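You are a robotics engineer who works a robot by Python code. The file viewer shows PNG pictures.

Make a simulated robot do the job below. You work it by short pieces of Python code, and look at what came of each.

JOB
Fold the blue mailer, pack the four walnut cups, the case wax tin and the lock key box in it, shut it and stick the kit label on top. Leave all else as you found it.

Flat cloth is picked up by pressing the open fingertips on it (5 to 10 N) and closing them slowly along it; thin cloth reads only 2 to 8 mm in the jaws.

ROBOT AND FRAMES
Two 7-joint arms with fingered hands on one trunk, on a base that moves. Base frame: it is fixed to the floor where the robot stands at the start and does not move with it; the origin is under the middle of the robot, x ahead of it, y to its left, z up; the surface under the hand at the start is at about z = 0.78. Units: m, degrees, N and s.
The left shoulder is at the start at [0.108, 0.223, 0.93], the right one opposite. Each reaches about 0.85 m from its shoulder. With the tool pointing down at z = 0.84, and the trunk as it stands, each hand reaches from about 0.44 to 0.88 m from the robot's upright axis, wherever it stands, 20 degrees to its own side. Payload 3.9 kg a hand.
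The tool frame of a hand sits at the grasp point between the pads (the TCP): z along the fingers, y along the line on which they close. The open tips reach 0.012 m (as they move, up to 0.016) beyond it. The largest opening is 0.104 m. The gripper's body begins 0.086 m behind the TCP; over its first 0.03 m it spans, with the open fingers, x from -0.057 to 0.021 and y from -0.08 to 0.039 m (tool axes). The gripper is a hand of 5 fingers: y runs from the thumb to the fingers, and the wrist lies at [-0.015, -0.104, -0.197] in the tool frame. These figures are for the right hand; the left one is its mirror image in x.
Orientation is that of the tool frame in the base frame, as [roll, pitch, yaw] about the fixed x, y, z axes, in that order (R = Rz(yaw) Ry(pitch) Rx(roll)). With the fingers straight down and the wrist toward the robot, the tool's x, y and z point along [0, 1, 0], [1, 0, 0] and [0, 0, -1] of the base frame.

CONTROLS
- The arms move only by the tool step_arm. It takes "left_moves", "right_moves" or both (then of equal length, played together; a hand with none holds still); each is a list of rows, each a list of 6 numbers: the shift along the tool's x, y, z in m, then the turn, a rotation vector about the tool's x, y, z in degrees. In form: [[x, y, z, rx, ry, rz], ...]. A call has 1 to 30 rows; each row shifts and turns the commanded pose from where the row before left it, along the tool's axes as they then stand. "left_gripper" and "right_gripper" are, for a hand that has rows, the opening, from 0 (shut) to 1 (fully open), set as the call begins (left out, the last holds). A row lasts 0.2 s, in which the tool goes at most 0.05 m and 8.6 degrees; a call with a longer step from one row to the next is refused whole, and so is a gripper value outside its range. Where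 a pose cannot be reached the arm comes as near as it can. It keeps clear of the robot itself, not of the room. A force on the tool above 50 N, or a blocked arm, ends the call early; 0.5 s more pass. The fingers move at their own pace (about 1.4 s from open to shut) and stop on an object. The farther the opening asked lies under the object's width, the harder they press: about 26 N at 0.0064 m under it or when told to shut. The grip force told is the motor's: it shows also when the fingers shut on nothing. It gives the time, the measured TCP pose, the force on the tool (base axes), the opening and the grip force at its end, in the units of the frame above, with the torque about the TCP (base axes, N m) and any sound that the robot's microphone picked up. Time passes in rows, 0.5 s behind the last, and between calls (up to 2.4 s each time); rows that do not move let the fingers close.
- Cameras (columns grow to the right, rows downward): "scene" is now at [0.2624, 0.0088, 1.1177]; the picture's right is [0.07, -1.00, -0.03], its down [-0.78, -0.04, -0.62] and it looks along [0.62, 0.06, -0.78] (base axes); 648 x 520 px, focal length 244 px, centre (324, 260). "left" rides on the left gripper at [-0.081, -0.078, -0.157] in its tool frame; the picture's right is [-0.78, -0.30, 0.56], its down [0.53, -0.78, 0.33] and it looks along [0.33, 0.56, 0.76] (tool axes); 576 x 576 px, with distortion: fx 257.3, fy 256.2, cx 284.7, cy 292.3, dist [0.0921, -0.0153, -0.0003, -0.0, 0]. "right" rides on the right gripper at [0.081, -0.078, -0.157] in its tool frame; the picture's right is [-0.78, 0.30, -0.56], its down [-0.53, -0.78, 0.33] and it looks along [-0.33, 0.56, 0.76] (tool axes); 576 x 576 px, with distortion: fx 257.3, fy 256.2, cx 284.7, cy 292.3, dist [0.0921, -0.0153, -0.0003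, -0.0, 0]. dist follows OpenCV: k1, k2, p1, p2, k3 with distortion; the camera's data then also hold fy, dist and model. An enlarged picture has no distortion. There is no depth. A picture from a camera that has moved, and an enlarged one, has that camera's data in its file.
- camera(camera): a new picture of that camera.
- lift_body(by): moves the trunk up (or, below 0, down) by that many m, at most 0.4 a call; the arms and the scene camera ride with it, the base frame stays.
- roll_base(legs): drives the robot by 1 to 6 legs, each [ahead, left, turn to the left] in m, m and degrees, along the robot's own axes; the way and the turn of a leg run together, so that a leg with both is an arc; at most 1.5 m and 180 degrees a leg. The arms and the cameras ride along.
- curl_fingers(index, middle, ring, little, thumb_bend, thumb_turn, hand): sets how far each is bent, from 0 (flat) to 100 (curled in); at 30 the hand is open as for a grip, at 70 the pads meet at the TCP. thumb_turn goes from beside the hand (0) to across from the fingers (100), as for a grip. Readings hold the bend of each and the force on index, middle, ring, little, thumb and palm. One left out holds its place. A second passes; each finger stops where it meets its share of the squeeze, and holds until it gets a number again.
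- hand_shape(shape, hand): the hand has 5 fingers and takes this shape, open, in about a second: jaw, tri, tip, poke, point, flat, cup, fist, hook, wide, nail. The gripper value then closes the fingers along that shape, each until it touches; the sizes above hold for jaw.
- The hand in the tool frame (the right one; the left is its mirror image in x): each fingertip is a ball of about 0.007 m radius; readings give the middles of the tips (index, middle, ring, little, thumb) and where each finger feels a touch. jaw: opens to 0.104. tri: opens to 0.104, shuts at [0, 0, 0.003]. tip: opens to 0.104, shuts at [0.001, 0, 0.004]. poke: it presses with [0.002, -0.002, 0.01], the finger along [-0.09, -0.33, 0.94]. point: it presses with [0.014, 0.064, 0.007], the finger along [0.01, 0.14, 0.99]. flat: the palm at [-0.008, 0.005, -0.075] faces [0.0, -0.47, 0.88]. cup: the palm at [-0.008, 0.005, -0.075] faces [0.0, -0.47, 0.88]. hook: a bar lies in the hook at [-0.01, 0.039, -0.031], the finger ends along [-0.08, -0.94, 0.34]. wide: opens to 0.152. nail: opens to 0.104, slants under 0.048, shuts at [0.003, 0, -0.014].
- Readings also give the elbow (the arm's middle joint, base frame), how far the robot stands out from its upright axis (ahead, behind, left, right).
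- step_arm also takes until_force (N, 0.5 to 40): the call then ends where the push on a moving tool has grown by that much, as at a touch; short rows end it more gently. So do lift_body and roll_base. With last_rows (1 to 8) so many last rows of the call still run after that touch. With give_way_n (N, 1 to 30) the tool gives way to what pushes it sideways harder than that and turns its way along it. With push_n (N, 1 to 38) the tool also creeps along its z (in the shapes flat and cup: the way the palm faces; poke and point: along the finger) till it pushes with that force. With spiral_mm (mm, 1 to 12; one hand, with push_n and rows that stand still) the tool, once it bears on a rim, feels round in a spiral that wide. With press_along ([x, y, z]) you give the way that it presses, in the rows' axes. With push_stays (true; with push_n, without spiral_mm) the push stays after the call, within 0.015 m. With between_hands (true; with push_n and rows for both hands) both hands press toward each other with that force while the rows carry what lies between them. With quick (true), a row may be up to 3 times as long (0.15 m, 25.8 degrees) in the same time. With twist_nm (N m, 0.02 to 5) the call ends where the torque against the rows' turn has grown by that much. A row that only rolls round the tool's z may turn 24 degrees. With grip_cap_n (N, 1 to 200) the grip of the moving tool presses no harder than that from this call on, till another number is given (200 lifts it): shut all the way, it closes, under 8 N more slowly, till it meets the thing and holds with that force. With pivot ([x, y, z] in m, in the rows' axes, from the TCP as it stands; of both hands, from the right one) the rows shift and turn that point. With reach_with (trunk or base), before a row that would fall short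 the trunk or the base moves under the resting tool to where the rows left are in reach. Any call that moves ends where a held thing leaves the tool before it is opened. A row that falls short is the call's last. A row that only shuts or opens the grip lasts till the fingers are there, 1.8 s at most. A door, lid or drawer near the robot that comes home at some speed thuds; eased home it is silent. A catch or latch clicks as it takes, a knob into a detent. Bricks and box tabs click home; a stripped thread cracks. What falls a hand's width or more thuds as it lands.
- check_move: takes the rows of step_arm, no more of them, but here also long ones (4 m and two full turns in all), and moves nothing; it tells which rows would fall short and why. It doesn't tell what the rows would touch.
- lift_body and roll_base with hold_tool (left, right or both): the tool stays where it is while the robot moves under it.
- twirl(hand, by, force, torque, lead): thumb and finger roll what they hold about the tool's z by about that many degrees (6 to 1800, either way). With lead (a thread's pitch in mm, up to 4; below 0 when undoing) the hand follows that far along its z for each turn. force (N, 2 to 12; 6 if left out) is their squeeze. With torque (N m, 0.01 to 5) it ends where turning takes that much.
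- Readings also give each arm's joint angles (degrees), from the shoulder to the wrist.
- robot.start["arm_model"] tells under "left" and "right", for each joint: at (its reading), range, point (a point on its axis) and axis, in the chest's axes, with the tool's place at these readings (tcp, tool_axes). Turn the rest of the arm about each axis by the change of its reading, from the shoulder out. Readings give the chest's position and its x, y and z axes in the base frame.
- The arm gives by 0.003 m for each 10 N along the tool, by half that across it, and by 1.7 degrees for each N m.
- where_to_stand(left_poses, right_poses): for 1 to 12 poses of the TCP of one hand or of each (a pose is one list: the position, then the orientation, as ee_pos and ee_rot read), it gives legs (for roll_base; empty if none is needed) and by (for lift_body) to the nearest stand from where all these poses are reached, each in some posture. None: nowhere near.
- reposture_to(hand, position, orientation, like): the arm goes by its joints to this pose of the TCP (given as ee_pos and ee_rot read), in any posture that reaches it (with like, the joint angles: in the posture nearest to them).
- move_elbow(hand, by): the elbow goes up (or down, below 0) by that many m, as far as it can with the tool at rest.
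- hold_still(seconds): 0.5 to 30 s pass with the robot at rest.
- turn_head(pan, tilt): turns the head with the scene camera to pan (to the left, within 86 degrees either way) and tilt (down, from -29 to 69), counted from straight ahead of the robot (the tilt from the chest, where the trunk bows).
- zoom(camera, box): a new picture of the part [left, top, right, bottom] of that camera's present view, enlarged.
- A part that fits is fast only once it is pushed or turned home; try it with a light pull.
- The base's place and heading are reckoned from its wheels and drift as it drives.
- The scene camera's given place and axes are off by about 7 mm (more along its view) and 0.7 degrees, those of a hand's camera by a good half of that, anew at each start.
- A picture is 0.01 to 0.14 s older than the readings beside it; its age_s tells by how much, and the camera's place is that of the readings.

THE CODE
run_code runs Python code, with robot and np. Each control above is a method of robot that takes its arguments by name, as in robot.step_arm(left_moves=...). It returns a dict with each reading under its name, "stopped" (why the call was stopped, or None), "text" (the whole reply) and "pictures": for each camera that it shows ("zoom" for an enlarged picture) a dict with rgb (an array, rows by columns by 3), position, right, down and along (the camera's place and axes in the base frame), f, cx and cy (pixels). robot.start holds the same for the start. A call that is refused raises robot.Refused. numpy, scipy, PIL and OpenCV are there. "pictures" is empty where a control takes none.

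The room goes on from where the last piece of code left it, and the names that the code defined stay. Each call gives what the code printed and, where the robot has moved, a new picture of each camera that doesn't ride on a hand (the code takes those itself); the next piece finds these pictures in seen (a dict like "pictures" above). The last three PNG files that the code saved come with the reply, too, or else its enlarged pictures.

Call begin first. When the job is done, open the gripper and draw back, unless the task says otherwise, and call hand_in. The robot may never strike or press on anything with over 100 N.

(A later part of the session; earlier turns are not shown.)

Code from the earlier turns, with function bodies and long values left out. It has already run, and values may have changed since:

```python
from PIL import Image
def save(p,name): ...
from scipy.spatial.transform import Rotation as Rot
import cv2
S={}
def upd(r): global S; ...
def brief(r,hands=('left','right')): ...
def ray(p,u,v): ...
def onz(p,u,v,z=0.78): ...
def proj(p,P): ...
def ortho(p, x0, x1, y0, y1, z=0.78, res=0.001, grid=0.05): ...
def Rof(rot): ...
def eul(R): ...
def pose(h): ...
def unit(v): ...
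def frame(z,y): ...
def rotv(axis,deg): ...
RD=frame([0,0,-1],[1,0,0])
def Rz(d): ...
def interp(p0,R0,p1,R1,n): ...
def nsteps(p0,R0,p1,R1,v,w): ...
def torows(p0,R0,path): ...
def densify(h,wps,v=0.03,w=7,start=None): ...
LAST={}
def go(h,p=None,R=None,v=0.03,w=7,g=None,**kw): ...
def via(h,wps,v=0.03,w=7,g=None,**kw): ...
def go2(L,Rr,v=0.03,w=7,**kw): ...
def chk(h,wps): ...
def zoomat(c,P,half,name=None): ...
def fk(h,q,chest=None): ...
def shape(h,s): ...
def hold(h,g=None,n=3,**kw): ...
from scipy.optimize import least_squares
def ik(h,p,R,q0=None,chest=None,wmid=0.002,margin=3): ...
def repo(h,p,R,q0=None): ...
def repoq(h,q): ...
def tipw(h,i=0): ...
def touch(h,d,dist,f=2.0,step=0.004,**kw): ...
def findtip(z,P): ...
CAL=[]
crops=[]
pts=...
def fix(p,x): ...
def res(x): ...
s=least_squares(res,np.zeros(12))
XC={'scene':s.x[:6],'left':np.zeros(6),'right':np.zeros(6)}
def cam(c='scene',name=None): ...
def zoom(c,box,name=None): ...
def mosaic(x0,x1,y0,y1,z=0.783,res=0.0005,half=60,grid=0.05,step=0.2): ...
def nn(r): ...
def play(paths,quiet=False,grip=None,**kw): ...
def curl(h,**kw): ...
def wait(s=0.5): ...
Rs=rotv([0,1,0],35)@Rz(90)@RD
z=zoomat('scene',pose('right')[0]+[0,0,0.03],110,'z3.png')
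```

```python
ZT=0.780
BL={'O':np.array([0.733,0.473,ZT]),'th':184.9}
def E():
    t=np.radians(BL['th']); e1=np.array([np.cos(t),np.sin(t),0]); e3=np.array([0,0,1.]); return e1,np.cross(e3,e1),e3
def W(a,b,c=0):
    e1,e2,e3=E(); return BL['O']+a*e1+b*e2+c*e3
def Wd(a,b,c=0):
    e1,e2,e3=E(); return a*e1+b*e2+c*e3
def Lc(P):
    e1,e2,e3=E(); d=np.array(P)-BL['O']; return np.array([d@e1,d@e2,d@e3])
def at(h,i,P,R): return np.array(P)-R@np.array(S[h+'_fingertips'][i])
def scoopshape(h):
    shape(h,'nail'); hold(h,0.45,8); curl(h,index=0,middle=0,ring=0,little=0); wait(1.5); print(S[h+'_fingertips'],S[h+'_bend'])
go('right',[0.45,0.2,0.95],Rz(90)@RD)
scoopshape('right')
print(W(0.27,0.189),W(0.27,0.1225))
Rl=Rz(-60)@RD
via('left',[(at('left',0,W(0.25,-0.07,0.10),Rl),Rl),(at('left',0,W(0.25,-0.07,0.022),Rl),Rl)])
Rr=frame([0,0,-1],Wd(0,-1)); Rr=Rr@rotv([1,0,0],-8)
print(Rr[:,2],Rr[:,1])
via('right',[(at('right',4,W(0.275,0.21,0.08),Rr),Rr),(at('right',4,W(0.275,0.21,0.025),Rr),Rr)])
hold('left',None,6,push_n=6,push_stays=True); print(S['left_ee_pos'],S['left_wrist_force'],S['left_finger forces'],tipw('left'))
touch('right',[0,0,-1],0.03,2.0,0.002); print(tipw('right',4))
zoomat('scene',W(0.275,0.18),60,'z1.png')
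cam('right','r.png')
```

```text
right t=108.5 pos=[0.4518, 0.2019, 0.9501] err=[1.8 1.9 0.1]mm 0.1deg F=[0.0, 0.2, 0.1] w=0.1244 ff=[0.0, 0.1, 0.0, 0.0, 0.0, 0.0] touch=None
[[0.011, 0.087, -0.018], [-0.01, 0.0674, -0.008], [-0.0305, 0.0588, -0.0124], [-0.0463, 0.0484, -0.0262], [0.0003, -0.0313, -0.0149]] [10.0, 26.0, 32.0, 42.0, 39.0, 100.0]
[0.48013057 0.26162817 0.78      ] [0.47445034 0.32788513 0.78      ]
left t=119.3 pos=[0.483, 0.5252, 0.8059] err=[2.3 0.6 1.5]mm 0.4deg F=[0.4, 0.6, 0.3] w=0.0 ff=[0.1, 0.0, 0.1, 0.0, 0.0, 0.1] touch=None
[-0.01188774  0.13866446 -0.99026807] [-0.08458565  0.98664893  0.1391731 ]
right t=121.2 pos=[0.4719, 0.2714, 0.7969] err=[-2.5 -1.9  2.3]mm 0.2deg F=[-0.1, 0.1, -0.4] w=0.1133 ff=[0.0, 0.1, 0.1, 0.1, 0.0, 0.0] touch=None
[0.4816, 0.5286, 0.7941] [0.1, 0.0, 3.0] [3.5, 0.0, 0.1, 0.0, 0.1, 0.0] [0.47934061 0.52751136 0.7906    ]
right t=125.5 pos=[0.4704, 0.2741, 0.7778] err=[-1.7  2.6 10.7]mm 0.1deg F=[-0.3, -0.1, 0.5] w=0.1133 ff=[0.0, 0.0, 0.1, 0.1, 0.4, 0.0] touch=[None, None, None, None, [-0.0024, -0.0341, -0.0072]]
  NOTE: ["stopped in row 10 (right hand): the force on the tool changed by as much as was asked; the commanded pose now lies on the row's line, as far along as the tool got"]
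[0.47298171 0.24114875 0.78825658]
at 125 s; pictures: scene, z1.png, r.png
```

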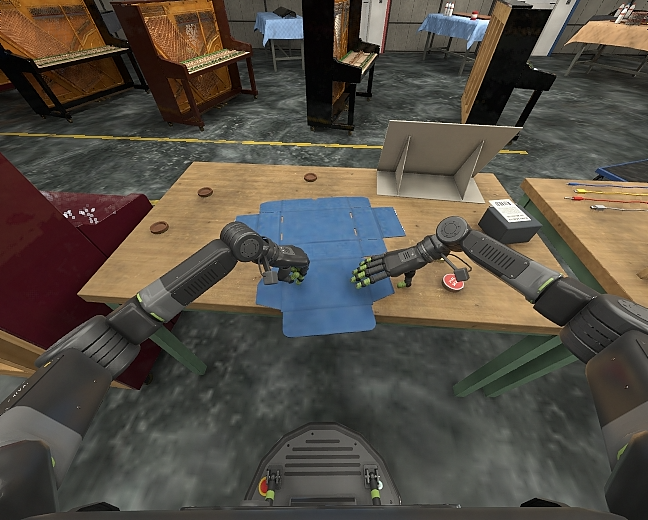

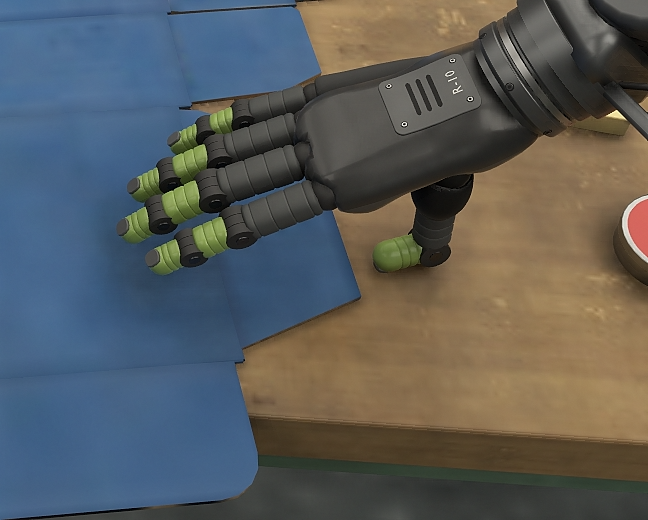

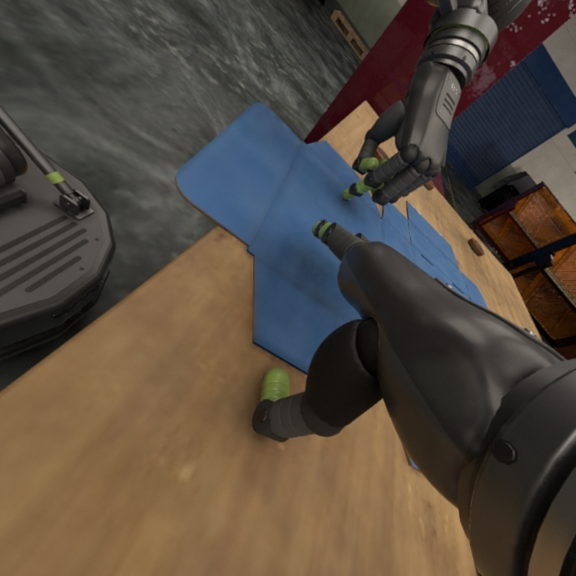

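```python
p,R=pose('right'); go('right',p+[0,0,0.012],quiet=True)
curl('right',index=0,middle=0,ring=0,little=0); curl('right',index=0,middle=0,ring=0,little=0); print(S['right_fingertips'],S['right_bend'])
Rr=frame([0,0,-1],Wd(0,-1))@rotv([1,0,0],1)
go('right',at('right',4,W(0.275,0.21,0.018),Rr),Rr,w=3)
touch('right',[0,0,-1],0.02,2.0,0.002); print([np.round(tipw('right',i),4) for i in range(5)])
print(S['left_wrist_force'],S['left_finger forces'])
```

```text
[[0.0122, 0.0964, -0.0242], [-0.0101, 0.1057, -0.0187], [-0.0335, 0.0979, -0.0239], [-0.0534, 0.0759, -0.0365], [0.0003, -0.0313, -0.0149]] [0.0, 0.0, 0.0, 0.0, 39.0, 100.0]
right t=131.1 pos=[0.4755, 0.2703, 0.7826] err=[ 0.9 -0.9  0. ]mm 0.2deg F=[0.6, 0.5, -0.6] w=0.1132 ff=[0.1, 0.1, 0.1, 0.1, 0.1, 0.1] touch=None
right t=133.0 pos=[0.4754, 0.2725, 0.774] err=[-0.1  2.2 11.4]mm 0.2deg F=[-0.2, -0.4, 0.9] w=0.1131 ff=[0.0, 0.0, 0.1, 0.1, 0.4, 0.1] touch=[None, None, None, None, [-0.0026, -0.0261, -0.0065]]
  NOTE: ["stopped in row 7 (right hand): the force on the tool changed by as much as was asked; the commanded pose now lies on the row's line, as far along as the tool got"]
[array([0.4548, 0.3679, 0.7965]), array([0.4763, 0.379 , 0.7908]), array([0.5002, 0.3734, 0.7961]), array([0.522 , 0.3534, 0.8091]), array([0.4778, 0.2416, 0.7894])]
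[-1.6, 0.6, 7.3] [7.3, 0.0, 0.0, 0.0, 0.0, 0.0]
at 133 s; pictures: scene
```

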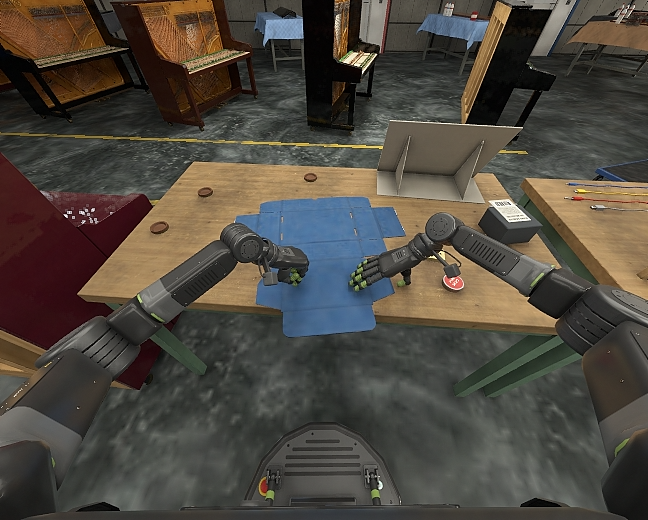

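```python
Rr=frame([0,0,-1],Wd(0,-1))@rotv([1,0,0],-0.5)
P=tipw('right',4)
go('right',at('right',4,P,Rr),Rr,quiet=True)
ims=[]
for k in range(3):
    p,R=pose('right')
    go('right',p+Wd(0,-0.010),v=0.002,push_n=2.5,until_force=8)
    print(Lc(tipw('right',4)))
    ims.append(zoomat('scene',W(0.275,0.18),40)['rgb'])
Image.fromarray(np.hstack(ims)).save('a.png')
print(S['left_wrist_force'],S['left_finger forces'])
```

```text
right t=134.9 pos=[0.4755, 0.2813, 0.773] err=[ 2.   0.3 -2.1]mm 0.1deg F=[-0.3, -2.1, 3.1] w=0.113 ff=[0.1, 0.0, 0.0, 0.0, 2.8, 0.0] touch=[None, None, None, None, [-0.0026, -0.0265, -0.0058]]
[0.27322977 0.20040836 0.00767999]
right t=136.3 pos=[0.4752, 0.2889, 0.7743] err=[ 0.6 -2.4  1.3]mm 0.2deg F=[1.0, -6.1, 3.9] w=0.115 ff=[0.0, 0.0, 0.1, 0.0, 7.3, 0.0] touch=[None, None, None, None, [-0.0016, -0.0279, -0.007]]
[0.27333258 0.1945564  0.00848184]
right t=138.0 pos=[0.4734, 0.2994, 0.7757] err=[-0.9  0.5  1.4]mm 0.1deg F=[0.4, -6.7, 2.4] w=0.1151 ff=[0.0, 0.0, 0.1, 0.1, 7.3, 0.0] touch=[None, None, None, None, [0.0005, -0.0287, -0.0067]]
[0.27420427 0.18396573 0.00982525]
[0.3, 3.1, 6.9] [6.4, 0.0, 0.1, 0.0, 0.0, 0.0]
at 138 s; pictures: scene, a.png
```

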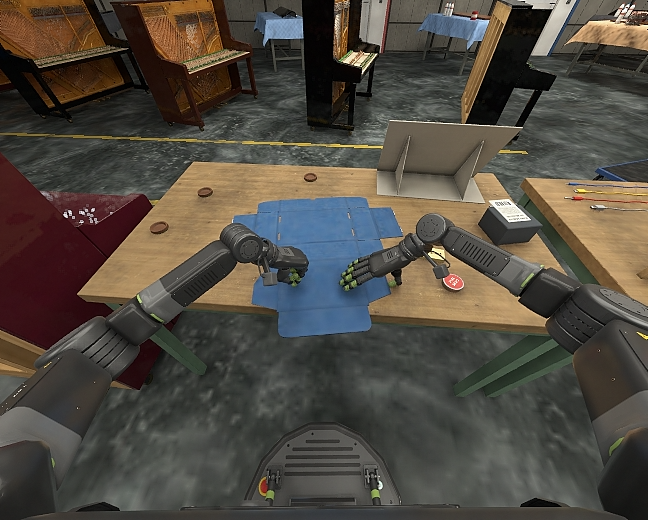

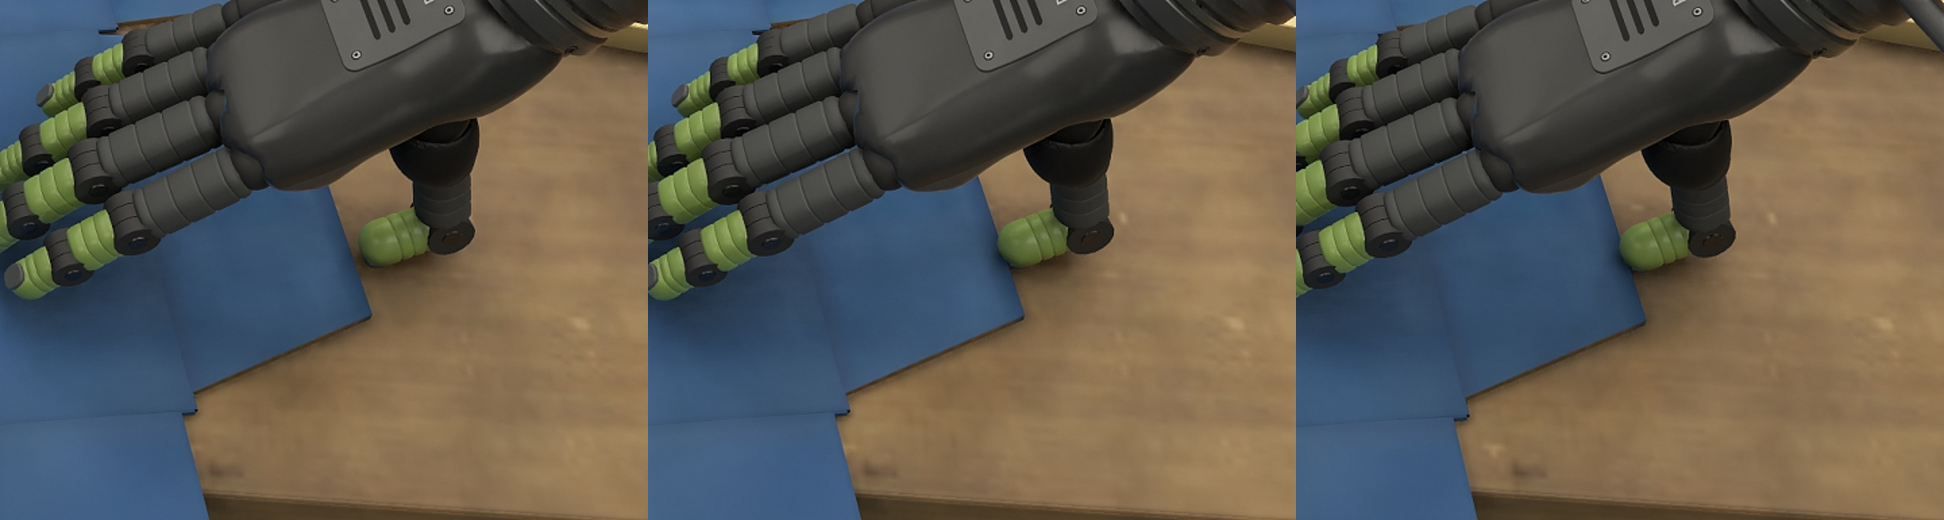

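```python
ims=[]
p,R=pose('right')
for ang in (5,12,22):
    a=np.radians(ang)
    go('right',p+Wd(0,-0.066*(1-np.cos(a))-0.001,0.066*np.sin(a)),R,v=0.002)
    print(Lc(tipw('right',4)))
    ims.append(zoomat('scene',W(0.275,0.18),40)['rgb'])
Image.fromarray(np.hstack(ims)).save('a.png')
print(S['left_wrist_force'],S['left_finger forces'])
cam('right','r.png')
```

```text
right t=138.9 pos=[0.4731, 0.2998, 0.7789] err=[-0.2 -0.8 -2.6]mm 0.1deg F=[0.9, -5.7, 0.6] w=0.1152 ff=[0.0, 0.0, 0.1, 0.0, 5.4, 0.0] touch=[None, None, None, None, [-0.0019, -0.0291, -0.0053]]
[0.27446891 0.18356617 0.01296733]
right t=140.5 pos=[0.4721, 0.3022, 0.7898] err=[-1.1  0.4  0.4]mm 0.1deg F=[0.2, -5.0, -0.7] w=0.1152 ff=[0.0, 0.0, 0.0, 0.0, 4.1, 0.0] touch=[None, None, None, None, [-0.0016, -0.0288, -0.0048]]
[0.27495816 0.18118115 0.02266719]
right t=142.7 pos=[0.473, 0.3078, 0.8022] err=[0.1 2.6 1.8]mm 0.2deg F=[-0.9, -0.3, 1.2] w=0.1135 ff=[0.0, 0.1, 0.0, 0.1, 0.1, 0.1] touch=None
[0.27433239 0.17271445 0.03633379]
[1.5, 1.7, 7.4] [7.1, 0.0, 0.0, 0.1, 0.1, 0.0]
at 143 s; pictures: scene, a.png, r.png
```

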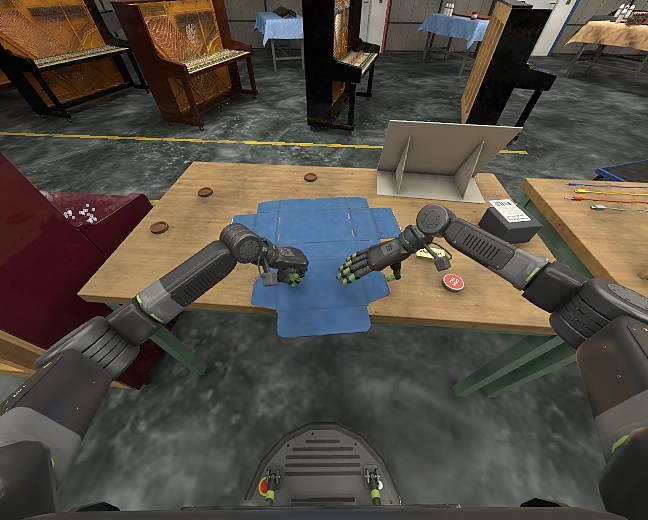

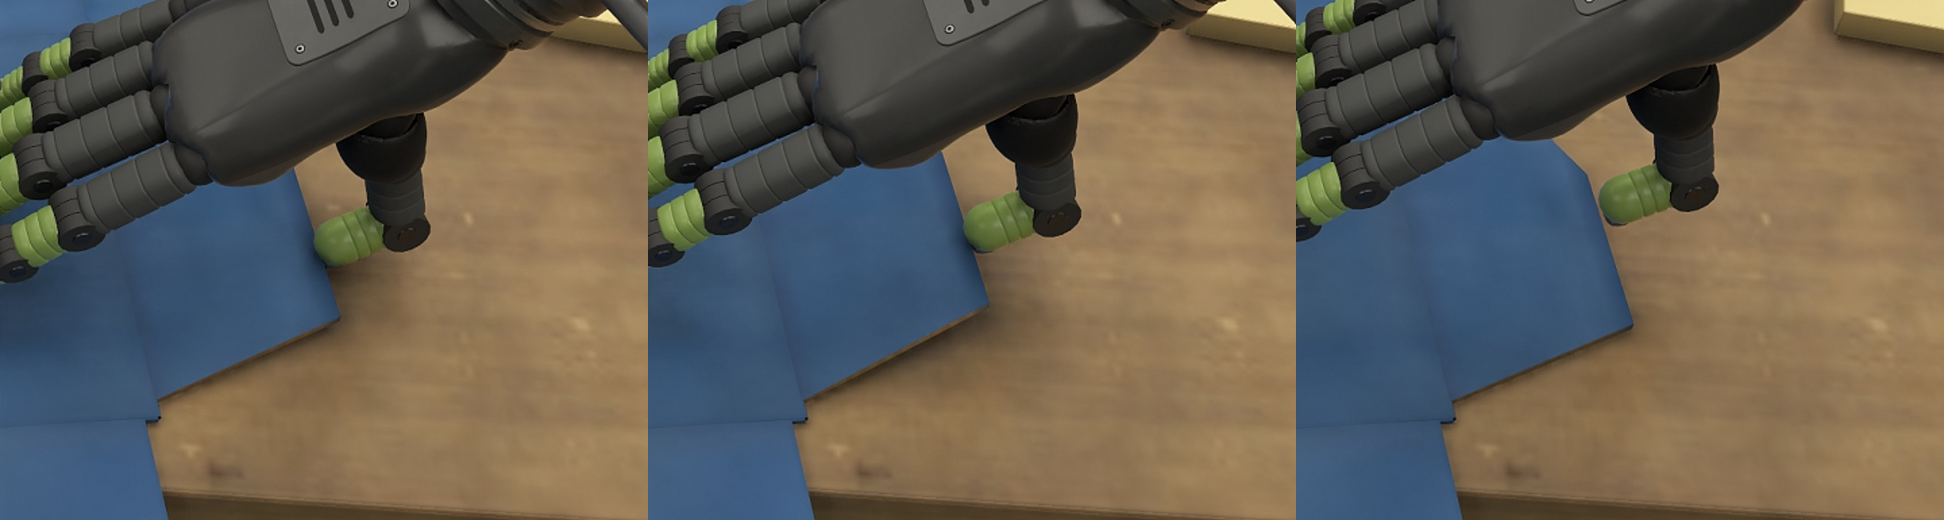

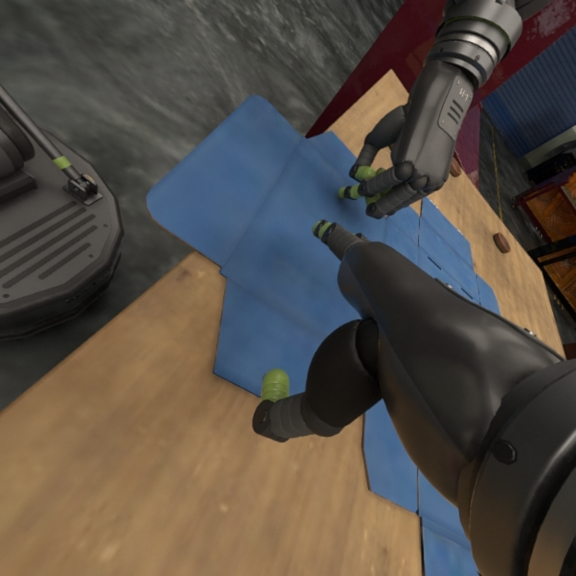

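```python
go2((pose('left')[0]+[0,0,0.08],None),(pose('right')[0]+[0,0,0.08],None),quiet=True)
go2(([0.42,0.78,0.92],Rz(-45)@RD),([0.42,0.14,0.92],Rz(45)@RD),quiet=True)
px={'slotRF':[(909,246),(924,315)],'slotRB':[(925,427),(940,497)],'slotLF':[(406,290),(420,360)],'slotLB':[(421,471),(435,542)],
'frontTop':[(387,92),(903,47)],'earRF':[(903,51),(1020,47),(1069,67),(1077,179),(918,194)],'earRB':[(960,693),(1071,676),(1119,648),(1110,535)],
'sideR':[(1078,184),(1095,192),(1243,184),(1270,502),(1110,524),(1109,531)],'sideL':[(238,257),(76,285),(104,604),(267,604)],
'dustR':[(947,702),(985,710),(1020,738),(1060,785),(1094,833),(1104,961),(973,1021)],'lid':[(457,743),(947,702),(487,1078),(973,1036)],'tuck':[(497,1077),(964,1037),(550,1215),(935,1182),(973,1135)],'backTop':[(442,743),(960,699)]}
for k,v in px.items(): print(k,[tuple(np.round(Lc([0.93-r*0.0005,0.81-c*0.0005,ZT])[:2]*1000,1)) for c,r in v].__repr__().replace('np.float64',''))
```

```text
slotRF [((-63.7), (123.4)), ((-28.7), (127.9))]
slotRB [((27.2), (123.6)), ((62.7), (128.1))]
slotLF [((-63.3), (-129.1)), ((-27.8), (-125.1))]
slotLB [((27.6), (-129.3)), ((63.5), (-125.4))]
frontTop [((-162.7), (-130.1)), ((-163.1), (128.9))]
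earRF [((-161.1), (128.7)), ((-158.1), (187.2)), ((-146.0), (210.7)), ((-89.9), (209.9)), ((-89.2), (130.1))]
earRB [((161.2), (129.7)), ((157.4), (185.7)), ((145.5), (210.8)), ((88.9), (211.2))]
sideR [((-87.4), (210.2)), ((-82.7), (218.4)), ((-80.3), (292.4)), ((79.3), (292.3)), ((83.4), (211.7)), ((86.8), (210.9))]
sideL [((-86.9), (-211.4)), ((-79.8), (-293.3)), ((80.3), (-292.9)), ((87.2), (-211.7))]
dustR [((165.1), (122.8)), ((170.7), (141.4)), ((186.1), (157.7)), ((211.3), (175.6)), ((236.6), (190.5)), ((300.8), (190.0)), ((325.1), (122.2))]
lid [((164.6), (-123.0)), ((165.1), (122.8)), ((332.8), (-122.4)), ((332.6), (121.5))]
tuck [((332.7), (-117.3)), ((332.7), (117.0)), ((403.7), (-96.8)), ((403.7), (96.4)), ((381.9), (117.3))]
backTop [((164.0), (-130.5)), ((164.2), (129.5))]
at 147 s; pictures: scene
```

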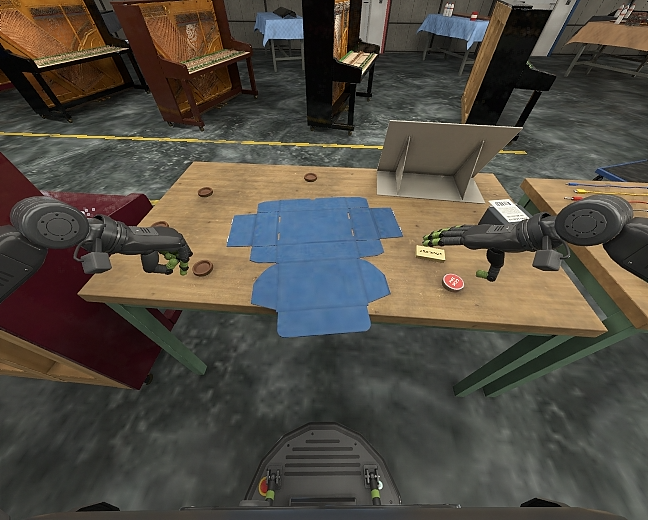

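```python
TH=0.003
ANG=dict(front=0,back=0,lid=0,tuck=0,eFp=0,eFm=0,eBp=0,eBm=0,dp=0,dm=0,sp=0,sm=0,ip=0,im=0)
def fold(o,u,n,ang):
    a=np.radians(ang); return u*np.cos(a)+n*np.sin(a), n*np.cos(a)-u*np.sin(a)
def model(bl=None,an=None):
    bl=BL if bl is None else bl; an=ANG if an is None else an
    t=np.radians(bl['th']); e1=np.array([np.cos(t),np.sin(t),0]); e3=np.array([0,0,1.]); e2=np.cross(e3,e1); O=bl['O']+e3*TH
    P={};F={}
    def add(name,o,u,v,n,pts): F[name]=(o,u,v,n); P[name]=np.array([o+u*x/1000+v*y/1000 for x,y in pts])
    add('bottom',O,e1,e2,e3,[(-87.5,-131),(-87.5,131),(87.5,131),(87.5,-131)])
    for s,sn in((1,'p'),(-1,'m')):
        for q,qn in((1,'B'),(-1,'F')): add('slot'+qn+sn,O,q*e1,s*e2,e3,[(28,124.5),(63.5,124.5),(63.5,128.7),(28,128.7)])
    for q,nm,L,qn in((-1,'front',75.5,'F'),(1,'back',77,'B')):
        o=O+q*0.0875*e1; u,n=fold(o,q*e1,e3,an[nm]); add(nm,o,u,e2,n,[(0,-130),(0,130),(L,130),(L,-130)])
        for s,sn in((1,'p'),(-1,'m')):
            oe=o+s*0.128*e2; ue,ne=fold(oe,s*e2,n,an['e'+qn+sn]); add('e'+qn+sn,oe,ue,u,ne,[(0,2),(82.5,2),(82.5,58),(58.5,70),(0,73.6)])
    o,u,_,n=F['back']; o=o+u*0.077; u,n=fold(o,u,n,an['lid']); add('lid',o,u,e2,n,[(0,-122.5),(0,122.5),(168,122.5),(168,-122.5)])
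    for s,sn in((1,'p'),(-1,'m')):
        od=o+s*0.121*e2; ud,nd=fold(od,s*e2,n,an['d'+sn]); add('d'+sn,od,ud,u,nd,[(0,1),(20,6),(37,21.5),(54.5,47),(69.5,72),(69.5,136),(0,161)])
    ot=o+u*0.168; ut,nt=fold(ot,u,n,an['tuck']); add('tuck',ot,ut,e2,nt,[(0,-117),(0,117),(50,117),(65,111),(71,97),(71,-97),(65,-111),(50,-117)])
    for s,sn in((1,'p'),(-1,'m')):
        o=O+s*0.131*e2; u,n=fold(o,s*e2,e3,an['s'+sn]); add('s'+sn,o,u,e1,n,[(0,-87.3),(0,87.3),(79,87.3),(79,-87.3)])
        o=o+u*0.079; u,n=fold(o,u,n,an['i'+sn]/2); add('k'+sn,o,u,e1,n,[(0,-83),(0,83),(7,83),(7,-83)])
        o=o+u*0.007; u,n=fold(o,u,n,an['i'+sn]/2); add('i'+sn,o,u,e1,n,[(0,-83),(0,83),(75.5,80),(75.5,-80)])
    return P,F
def overlay(p,bl=None,an=None,col=(255,255,0)):
    im=np.ascontiguousarray(p['rgb'].copy())
    for k,pl in model(bl,an)[0].items():
        pp=np.vstack([np.linspace(pl[i],pl[(i+1)%len(pl)],6) for i in range(len(pl))])
        if ((pp-p['position'])@p['along']).min()<0.03: continue
        uv=proj(p,pp)
        if abs(uv).max()<5000: cv2.polylines(im,[np.round(uv*8).astype(np.int32)],True,col,1,cv2.LINE_AA,3)
    return im
def masks(p):
    im=p['rgb'].astype(float); r,g,b=im[...,0],im[...,1],im[...,2]
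    blue=(b>r*1.3+4)&(b>g*1.08)&(b>30)
    wood=(r>b*1.25+5)&(r>g*1.08)&(r>60)
    return blue,wood
from scipy.optimize import minimize
def silfit(ps,keys=(),pos=True,verbose=True):
    ms=[masks(p) for p in ps]; ws=[cv2.GaussianBlur(b.astype(np.float32)-w.astype(np.float32),(0,0),1.0) for b,w in ms]
    def mk(x):
        bl=dict(BL);an=dict(ANG)
        if pos: bl={'O':BL['O']+[x[0]/1000,x[1]/1000,0],'th':BL['th']+x[2]/3}
        for k,v in zip(keys,x[3 if pos else 0:]): an[k]=ANG[k]+v
        return bl,an
    def cost(x):
        P,_=model(*mk(x)); c=0
        for p,(b,wd),w in zip(ps,ms,ws):
            m=np.zeros(w.shape,np.uint8)
            for k,pl in P.items():
                if not k.startswith('slot'): cv2.fillPoly(m,[np.round(proj(p,pl)*8).astype(np.int32)],255,cv2.LINE_AA,3)
            c-=((m/255.)*(w-0.05)).sum()
        return c
    n=(3 if pos else 0)+len(keys); x=np.zeros(n)
    for sc in (12,3):
        x=minimize(cost,x,method='Nelder-Mead',options=dict(initial_simplex=np.vstack([x,x+sc*np.eye(n)]),xatol=0.1,fatol=3,maxfev=120*n)).x
    bl,an=mk(x); BL.update(bl); ANG.update(an)
    if verbose: print('O',np.round(BL['O'],4),'th',round(BL['th'],2),{k:round(ANG[k],1) for k in keys})
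def clickfit(obs,keys=(),pos=False):
    # obs: (picture, panel, vertex index, (u,v))
    def mk(x):
        bl=dict(BL);an=dict(ANG)
        if pos: bl={'O':BL['O']+[x[0]/1000,x[1]/1000,0],'th':BL['th']+x[2]/3}
        for k,v in zip(keys,x[3 if pos else 0:]): an[k]=ANG[k]+v
        return bl,an
    def f(x):
        P,_=model(*mk(x)); return np.r_[np.concatenate([proj(p,P[k][i])[0]-uv for p,k,i,uv in obs]),x*0.01]
    s=least_squares(f,np.zeros((3 if pos else 0)+len(keys))); bl,an=mk(s.x); BL.update(bl); ANG.update(an)
    print('O',np.round(BL['O'],4),'th',round(BL['th'],2),{k:round(float(ANG[k]),1) for k in keys},'res',np.round(s.fun[:2*len(obs)],0))
def show(ims,name='a.png',cols=2):
    ims=[i['rgb'] if isinstance(i,dict) else i for i in ims]
    H=max(i.shape[0] for i in ims);Wd_=max(i.shape[1] for i in ims); cols=min(cols,len(ims)); rows=(len(ims)+cols-1)//cols
    o=np.zeros((H*rows,Wd_*cols,3),np.uint8)
    for k,i in enumerate(ims): o[k//cols*H:k//cols*H+i.shape[0],k%cols*Wd_:k%cols*Wd_+i.shape[1]]=i
    Image.fromarray(o).save(name)
r=upd(robot.roll_base(legs=[[-0.10,0,0]])); print(r['robot x, y, heading'])
z=zoomat('scene',W(0.16,0),105); silfit([z]); show([z,overlay(z)])
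```

```text
[-0.1289, 0.4597, -0.2]
O [0.7306 0.4823 0.78  ] th 184.26 {}
at 149 s; pictures: scene, a.png
```

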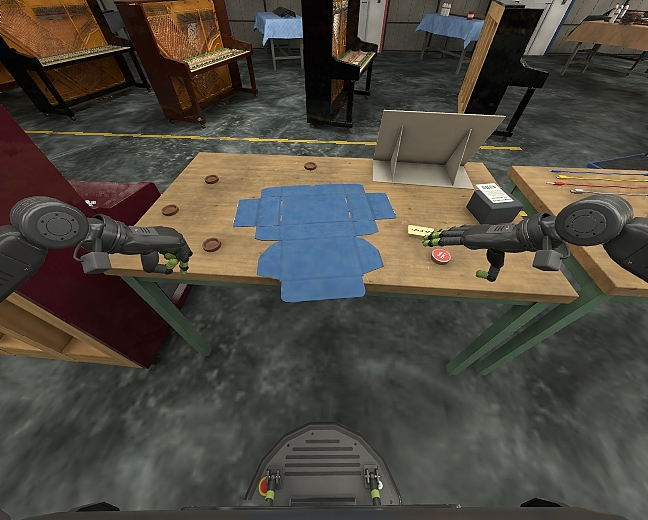

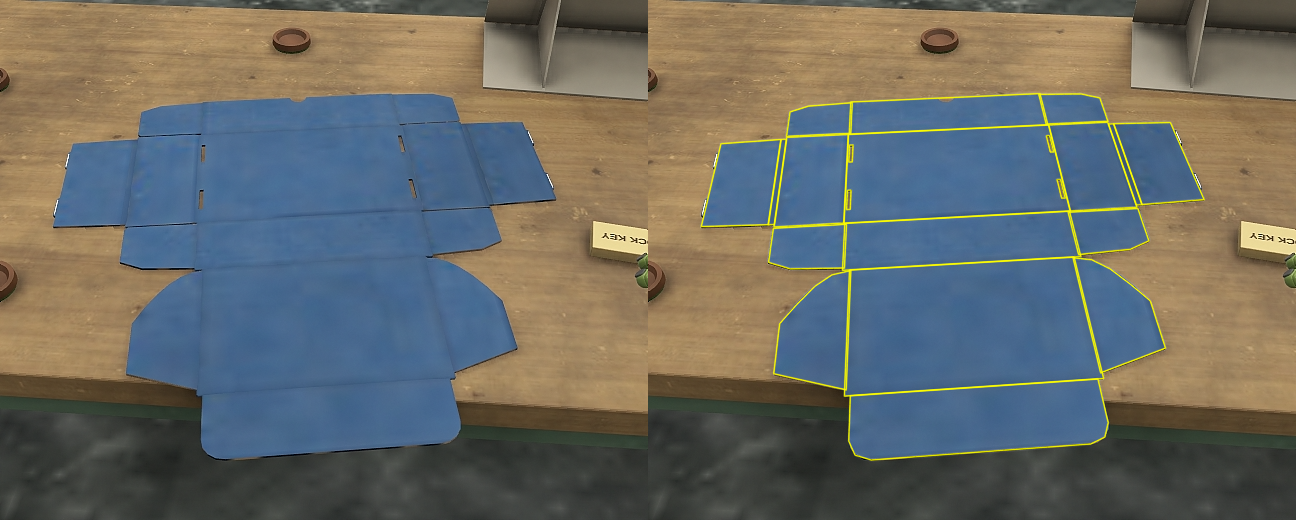

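```python
EZ=np.array([0,0,1.])
def tilt(d,tau):
    d=unit([d[0],d[1],0]); t=np.radians(tau); return frame(np.sin(t)*d-np.cos(t)*EZ,np.cos(t)*d+np.sin(t)*EZ)
def onpanel(name,x,y,off,an=None):
    a=dict(ANG); a.update(an or {}); o,u,v,n=model(None,a)[1][name]; return o+u*x+v*y+n*off
def press(h,P,R,f=10,i=0,up=0.08,rad=0.0075):
    P=np.array(P)
    via(h,[(at(h,i,P+[0,0,up],R),R),(at(h,i,P+[0,0,rad+0.006],R),R)],quiet=True)
    touch(h,[0,0,-1],0.02,2.0,0.002,quiet=True)
    hold(h,None,8,push_n=f,push_stays=True,press_along=[float(a) for a in pose(h)[1].T@-EZ])
    print('press',h,np.round(Lc(tipw(h,i)),4),S[h+'_wrist_force'],S[h+'_finger forces'])
press('left',W(0.255,-0.05,TH),Rz(-70)@RD,10)
Rr=tilt(Rz(10)@Wd(-1,0),20)
def tp(phi,r): return at('right',4,onpanel('tuck',r,0.05,-0.011,{'tuck':phi}),Rr)
via('right',[(tp(-8,0.10)+[0,0,0.12],Rr),(tp(-8,0.10),Rr),(tp(-8,0.064),Rr)])
ims=[zoomat('scene',W(0.3,0),70)]
for phis in ((-4,0,10,20,30),(40,50,60,70,80,90)):
    via('right',[(tp(f,0.064-0.010*max(f,0)/90),Rr) for f in phis],v=0.006,until_force=8)
    print(S['left_wrist_force'])
    ims.append(zoomat('scene',W(0.3,0),70))
ims.append(cam('left'))
show(ims)
```

```text
left t=153.4 pos=[0.4741, 0.514, 0.7941] err=[-1.9 -2.2 15.2]mm 0.0deg F=[-0.6, -0.5, 1.1] w=0.0 ff=[1.6, 0.0, 0.0, 0.1, 0.0, 0.0] touch=[[-0.0055, 0.004, 0.0114], None, None, None, None]
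  NOTE: ["stopped in row 5 (left hand): the force on the tool changed by as much as was asked; the commanded pose now lies on the row's line, as far along as the tool got"]
press left [ 0.2592 -0.0576  0.0107] [2.3, -1.8, 7.2] [7.6, 0.1, 0.0, 0.0, 0.0, 0.1]
right t=159.1 pos=[0.3745, 0.4102, 0.7564] err=[ 0.9  0.  -3.6]mm 0.3deg F=[-0.8, -0.5, -0.1] w=0.1132 ff=[0.1, 0.0, 0.1, 0.0, 0.1, 0.0] touch=None
right t=161.5 pos=[0.3754, 0.4116, 0.802] err=[-2.   1.1  1.4]mm 0.4deg F=[-2.9, -0.6, -4.9] w=0.115 ff=[0.0, 0.1, 0.0, 0.0, 5.0, 0.0] touch=[None, None, None, None, [0.0008, -0.0293, -0.0184]]
[2.3, -3.0, 10.1]
right t=164.6 pos=[0.4275, 0.4146, 0.8361] err=[0.7 0.4 1.2]mm 0.2deg F=[-3.9, -1.8, -1.0] w=0.1149 ff=[0.0, 0.1, 0.0, 0.0, 4.5, 0.1] touch=[None, None, None, None, [-0.002, -0.0278, -0.0073]]
[3.3, -0.7, 10.3]
at 165 s; pictures: scene, a.png
```

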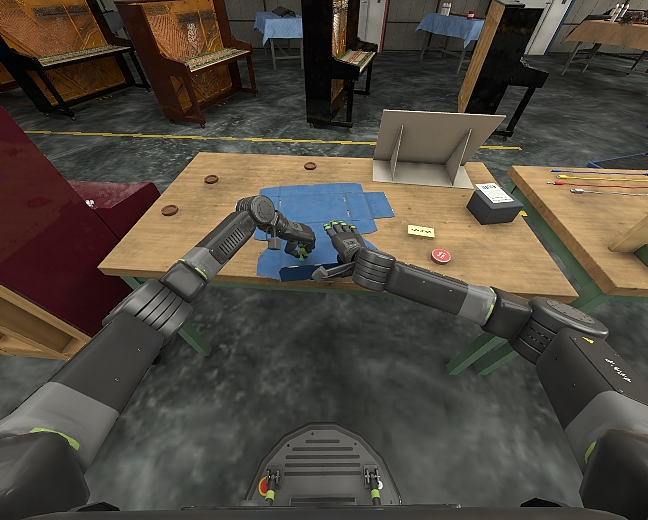

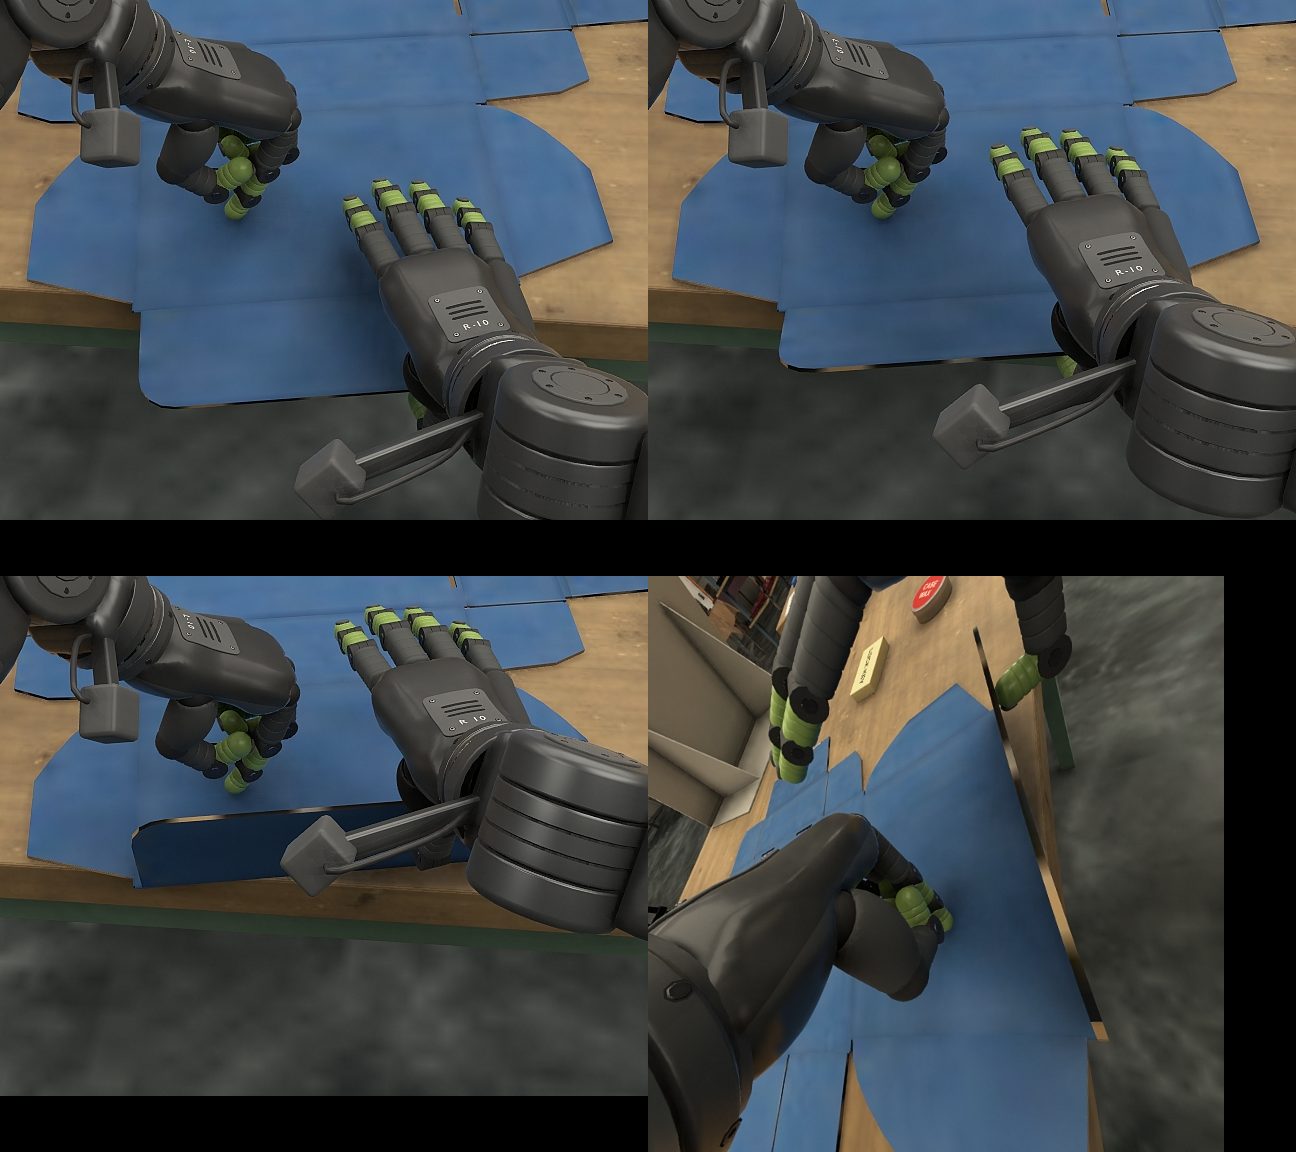

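```python
za=zoomat('scene',W(0.3,0),70); la=cam('left')
p,R=pose('right'); go('right',p+Wd(0.05,0.0,0.0),v=0.008); go('right',p+Wd(0.07,0.12,0.06))
zb=zoomat('scene',W(0.3,0),70); lb=cam('left')
ANG['tuck']=70
show([za,zb,la,lb])
```

```text
right t=167.1 pos=[0.378, 0.4128, 0.8357] err=[ 0.4  1.9 -0.4]mm 0.1deg F=[-0.6, -0.6, 0.0] w=0.1131 ff=[0.1, 0.0, 0.1, 0.0, 0.0, 0.0] touch=None
right t=168.5 pos=[0.3667, 0.2869, 0.8984] err=[ 0.1 -2.8  2.3]mm 0.2deg F=[-0.1, -0.9, -0.6] w=0.1131 ff=[0.0, 0.0, 0.0, 0.0, 0.0, 0.0] touch=None
at 168 s; pictures: scene, a.png
```

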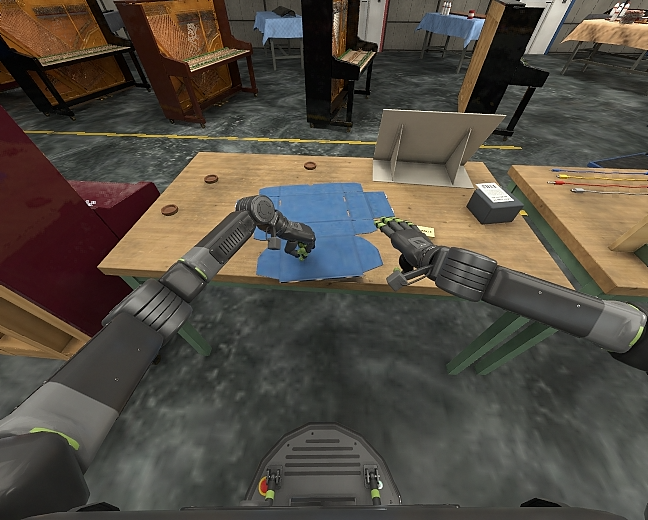

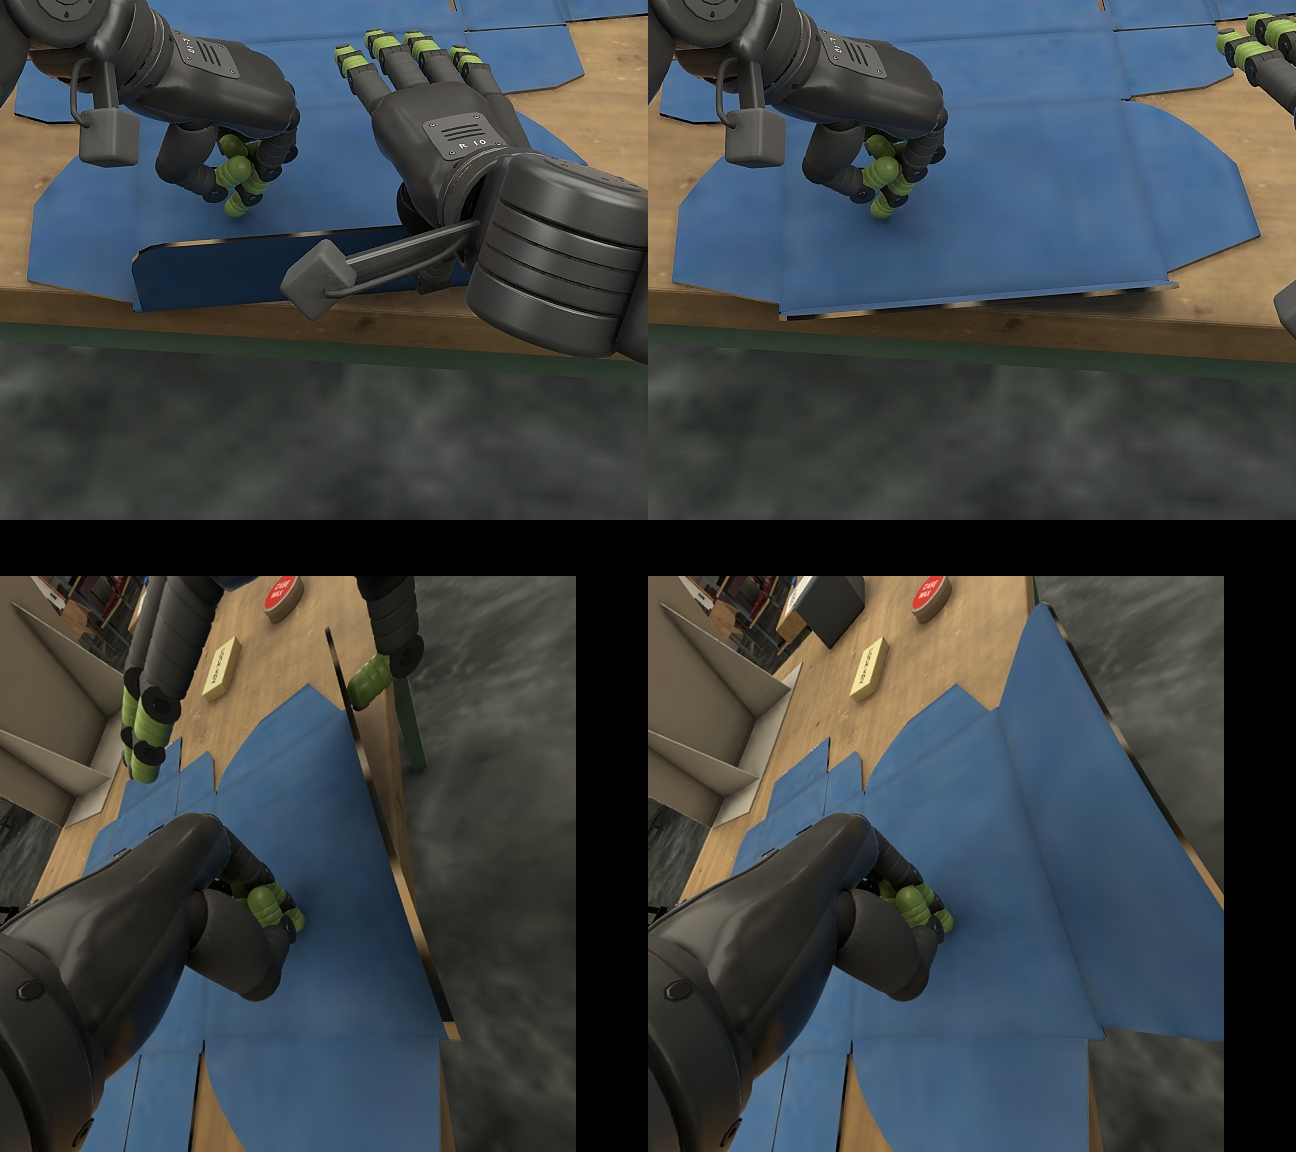

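```python
clickfit([(za,'tuck',5,(168,243)),(za,'dm',5,(28,280)),(za,'eBp',2,(583,74)),(za,'eBm',2,(15,115)),(zb,'dp',5,(611,236)),(zb,'lid',1,(474,100))],['tuck'],pos=True)
clickfit([(zb,'tuck',5,(180,315)),(zb,'tuck',4,(500,289))],['tuck'])
# move the hold-down a little farther from the hinge and nearer the middle
go('left',pose('left')[0]+[0,0,0.03],quiet=True)
press('left',W(0.245,-0.035,TH),Rz(-80)@RD,14,up=0.03)
def tp(phi,r,b=0.035): return at('right',4,onpanel('tuck',r,b,-0.011,{'tuck':phi}),Rr)
Rr=tilt(Rz(-5)@Wd(-1,0),22)
via('right',[(tp(35,0.10)+[0,0,0.05],Rr),(tp(35,0.075),Rr),(tp(42,0.06),Rr)],quiet=True)
ims=[]
for phis in ((50,60,70,80,90,100,110),(120,128,135)):
    via('right',[(tp(f,0.058),Rr) for f in phis],v=0.006,until_force=9)
    print(S['left_wrist_force'])
    ims.append(zoomat('scene',W(0.3,0),70))
la=cam('left'); za=ims[-1]
p,R=pose('right'); go('right',p+Wd(0.06,0.0,0.01),v=0.008); go('right',p+Wd(0.10,0.12,0.08),quiet=True)
zb=zoomat('scene',W(0.3,0),70); lb=cam('left')
show([za,zb,la,lb])
```

```text
O [0.731  0.4867 0.78  ] th 185.44 {'tuck': 86.4} res [-4.  0.  0.  2.  1.  0.  1. -0.  4. -2.  0. -1.]
O [0.731  0.4867 0.78  ] th 185.44 {'tuck': 50.9} res [-15.   2.   8.  -1.]
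left t=172.1 pos=[0.49, 0.4979, 0.7926] err=[ 0.3 -1.1 15.6]mm 0.2deg F=[-0.1, 0.4, 0.9] w=0.0 ff=[1.5, 0.0, 0.0, 0.0, 0.0, 0.0] touch=[[-0.0056, 0.0023, 0.0092], None, None, None, None]
  NOTE: ["stopped in row 4 (left hand): the force on the tool changed by as much as was asked; the commanded pose now lies on the row's line, as far along as the tool got"]
press left [ 0.2414 -0.0322  0.0103] [-0.1, 0.3, 14.9] [14.7, 0.0, 0.0, 0.0, 0.1, 0.1]
right t=179.6 pos=[0.4442, 0.4192, 0.8416] err=[-1.7 -0.9  1.3]mm 0.4deg F=[-3.6, -2.0, -1.0] w=0.1146 ff=[0.0, 0.0, 0.0, 0.0, 3.9, 0.0] touch=[None, None, None, None, [-0.0042, -0.0285, -0.0043]]
[0.1, 2.7, 14.6]
right t=181.4 pos=[0.4723, 0.4229, 0.834] err=[ 0.8 -0.5  3.3]mm 0.2deg F=[-5.5, -1.4, 1.8] w=0.1145 ff=[0.0, 0.1, 0.0, 0.0, 4.8, 0.1] touch=[None, None, None, None, [-0.0029, -0.0268, -0.0056]]
[-0.1, 2.9, 14.4]
right t=183.5 pos=[0.4123, 0.4159, 0.8418] err=[-0.3 -1.3 -2.2]mm 0.3deg F=[0.3, -0.6, 1.2] w=0.1132 ff=[0.0, 0.0, 0.0, 0.1, 0.0, 0.0] touch=None
at 185 s; pictures: scene, a.png
```

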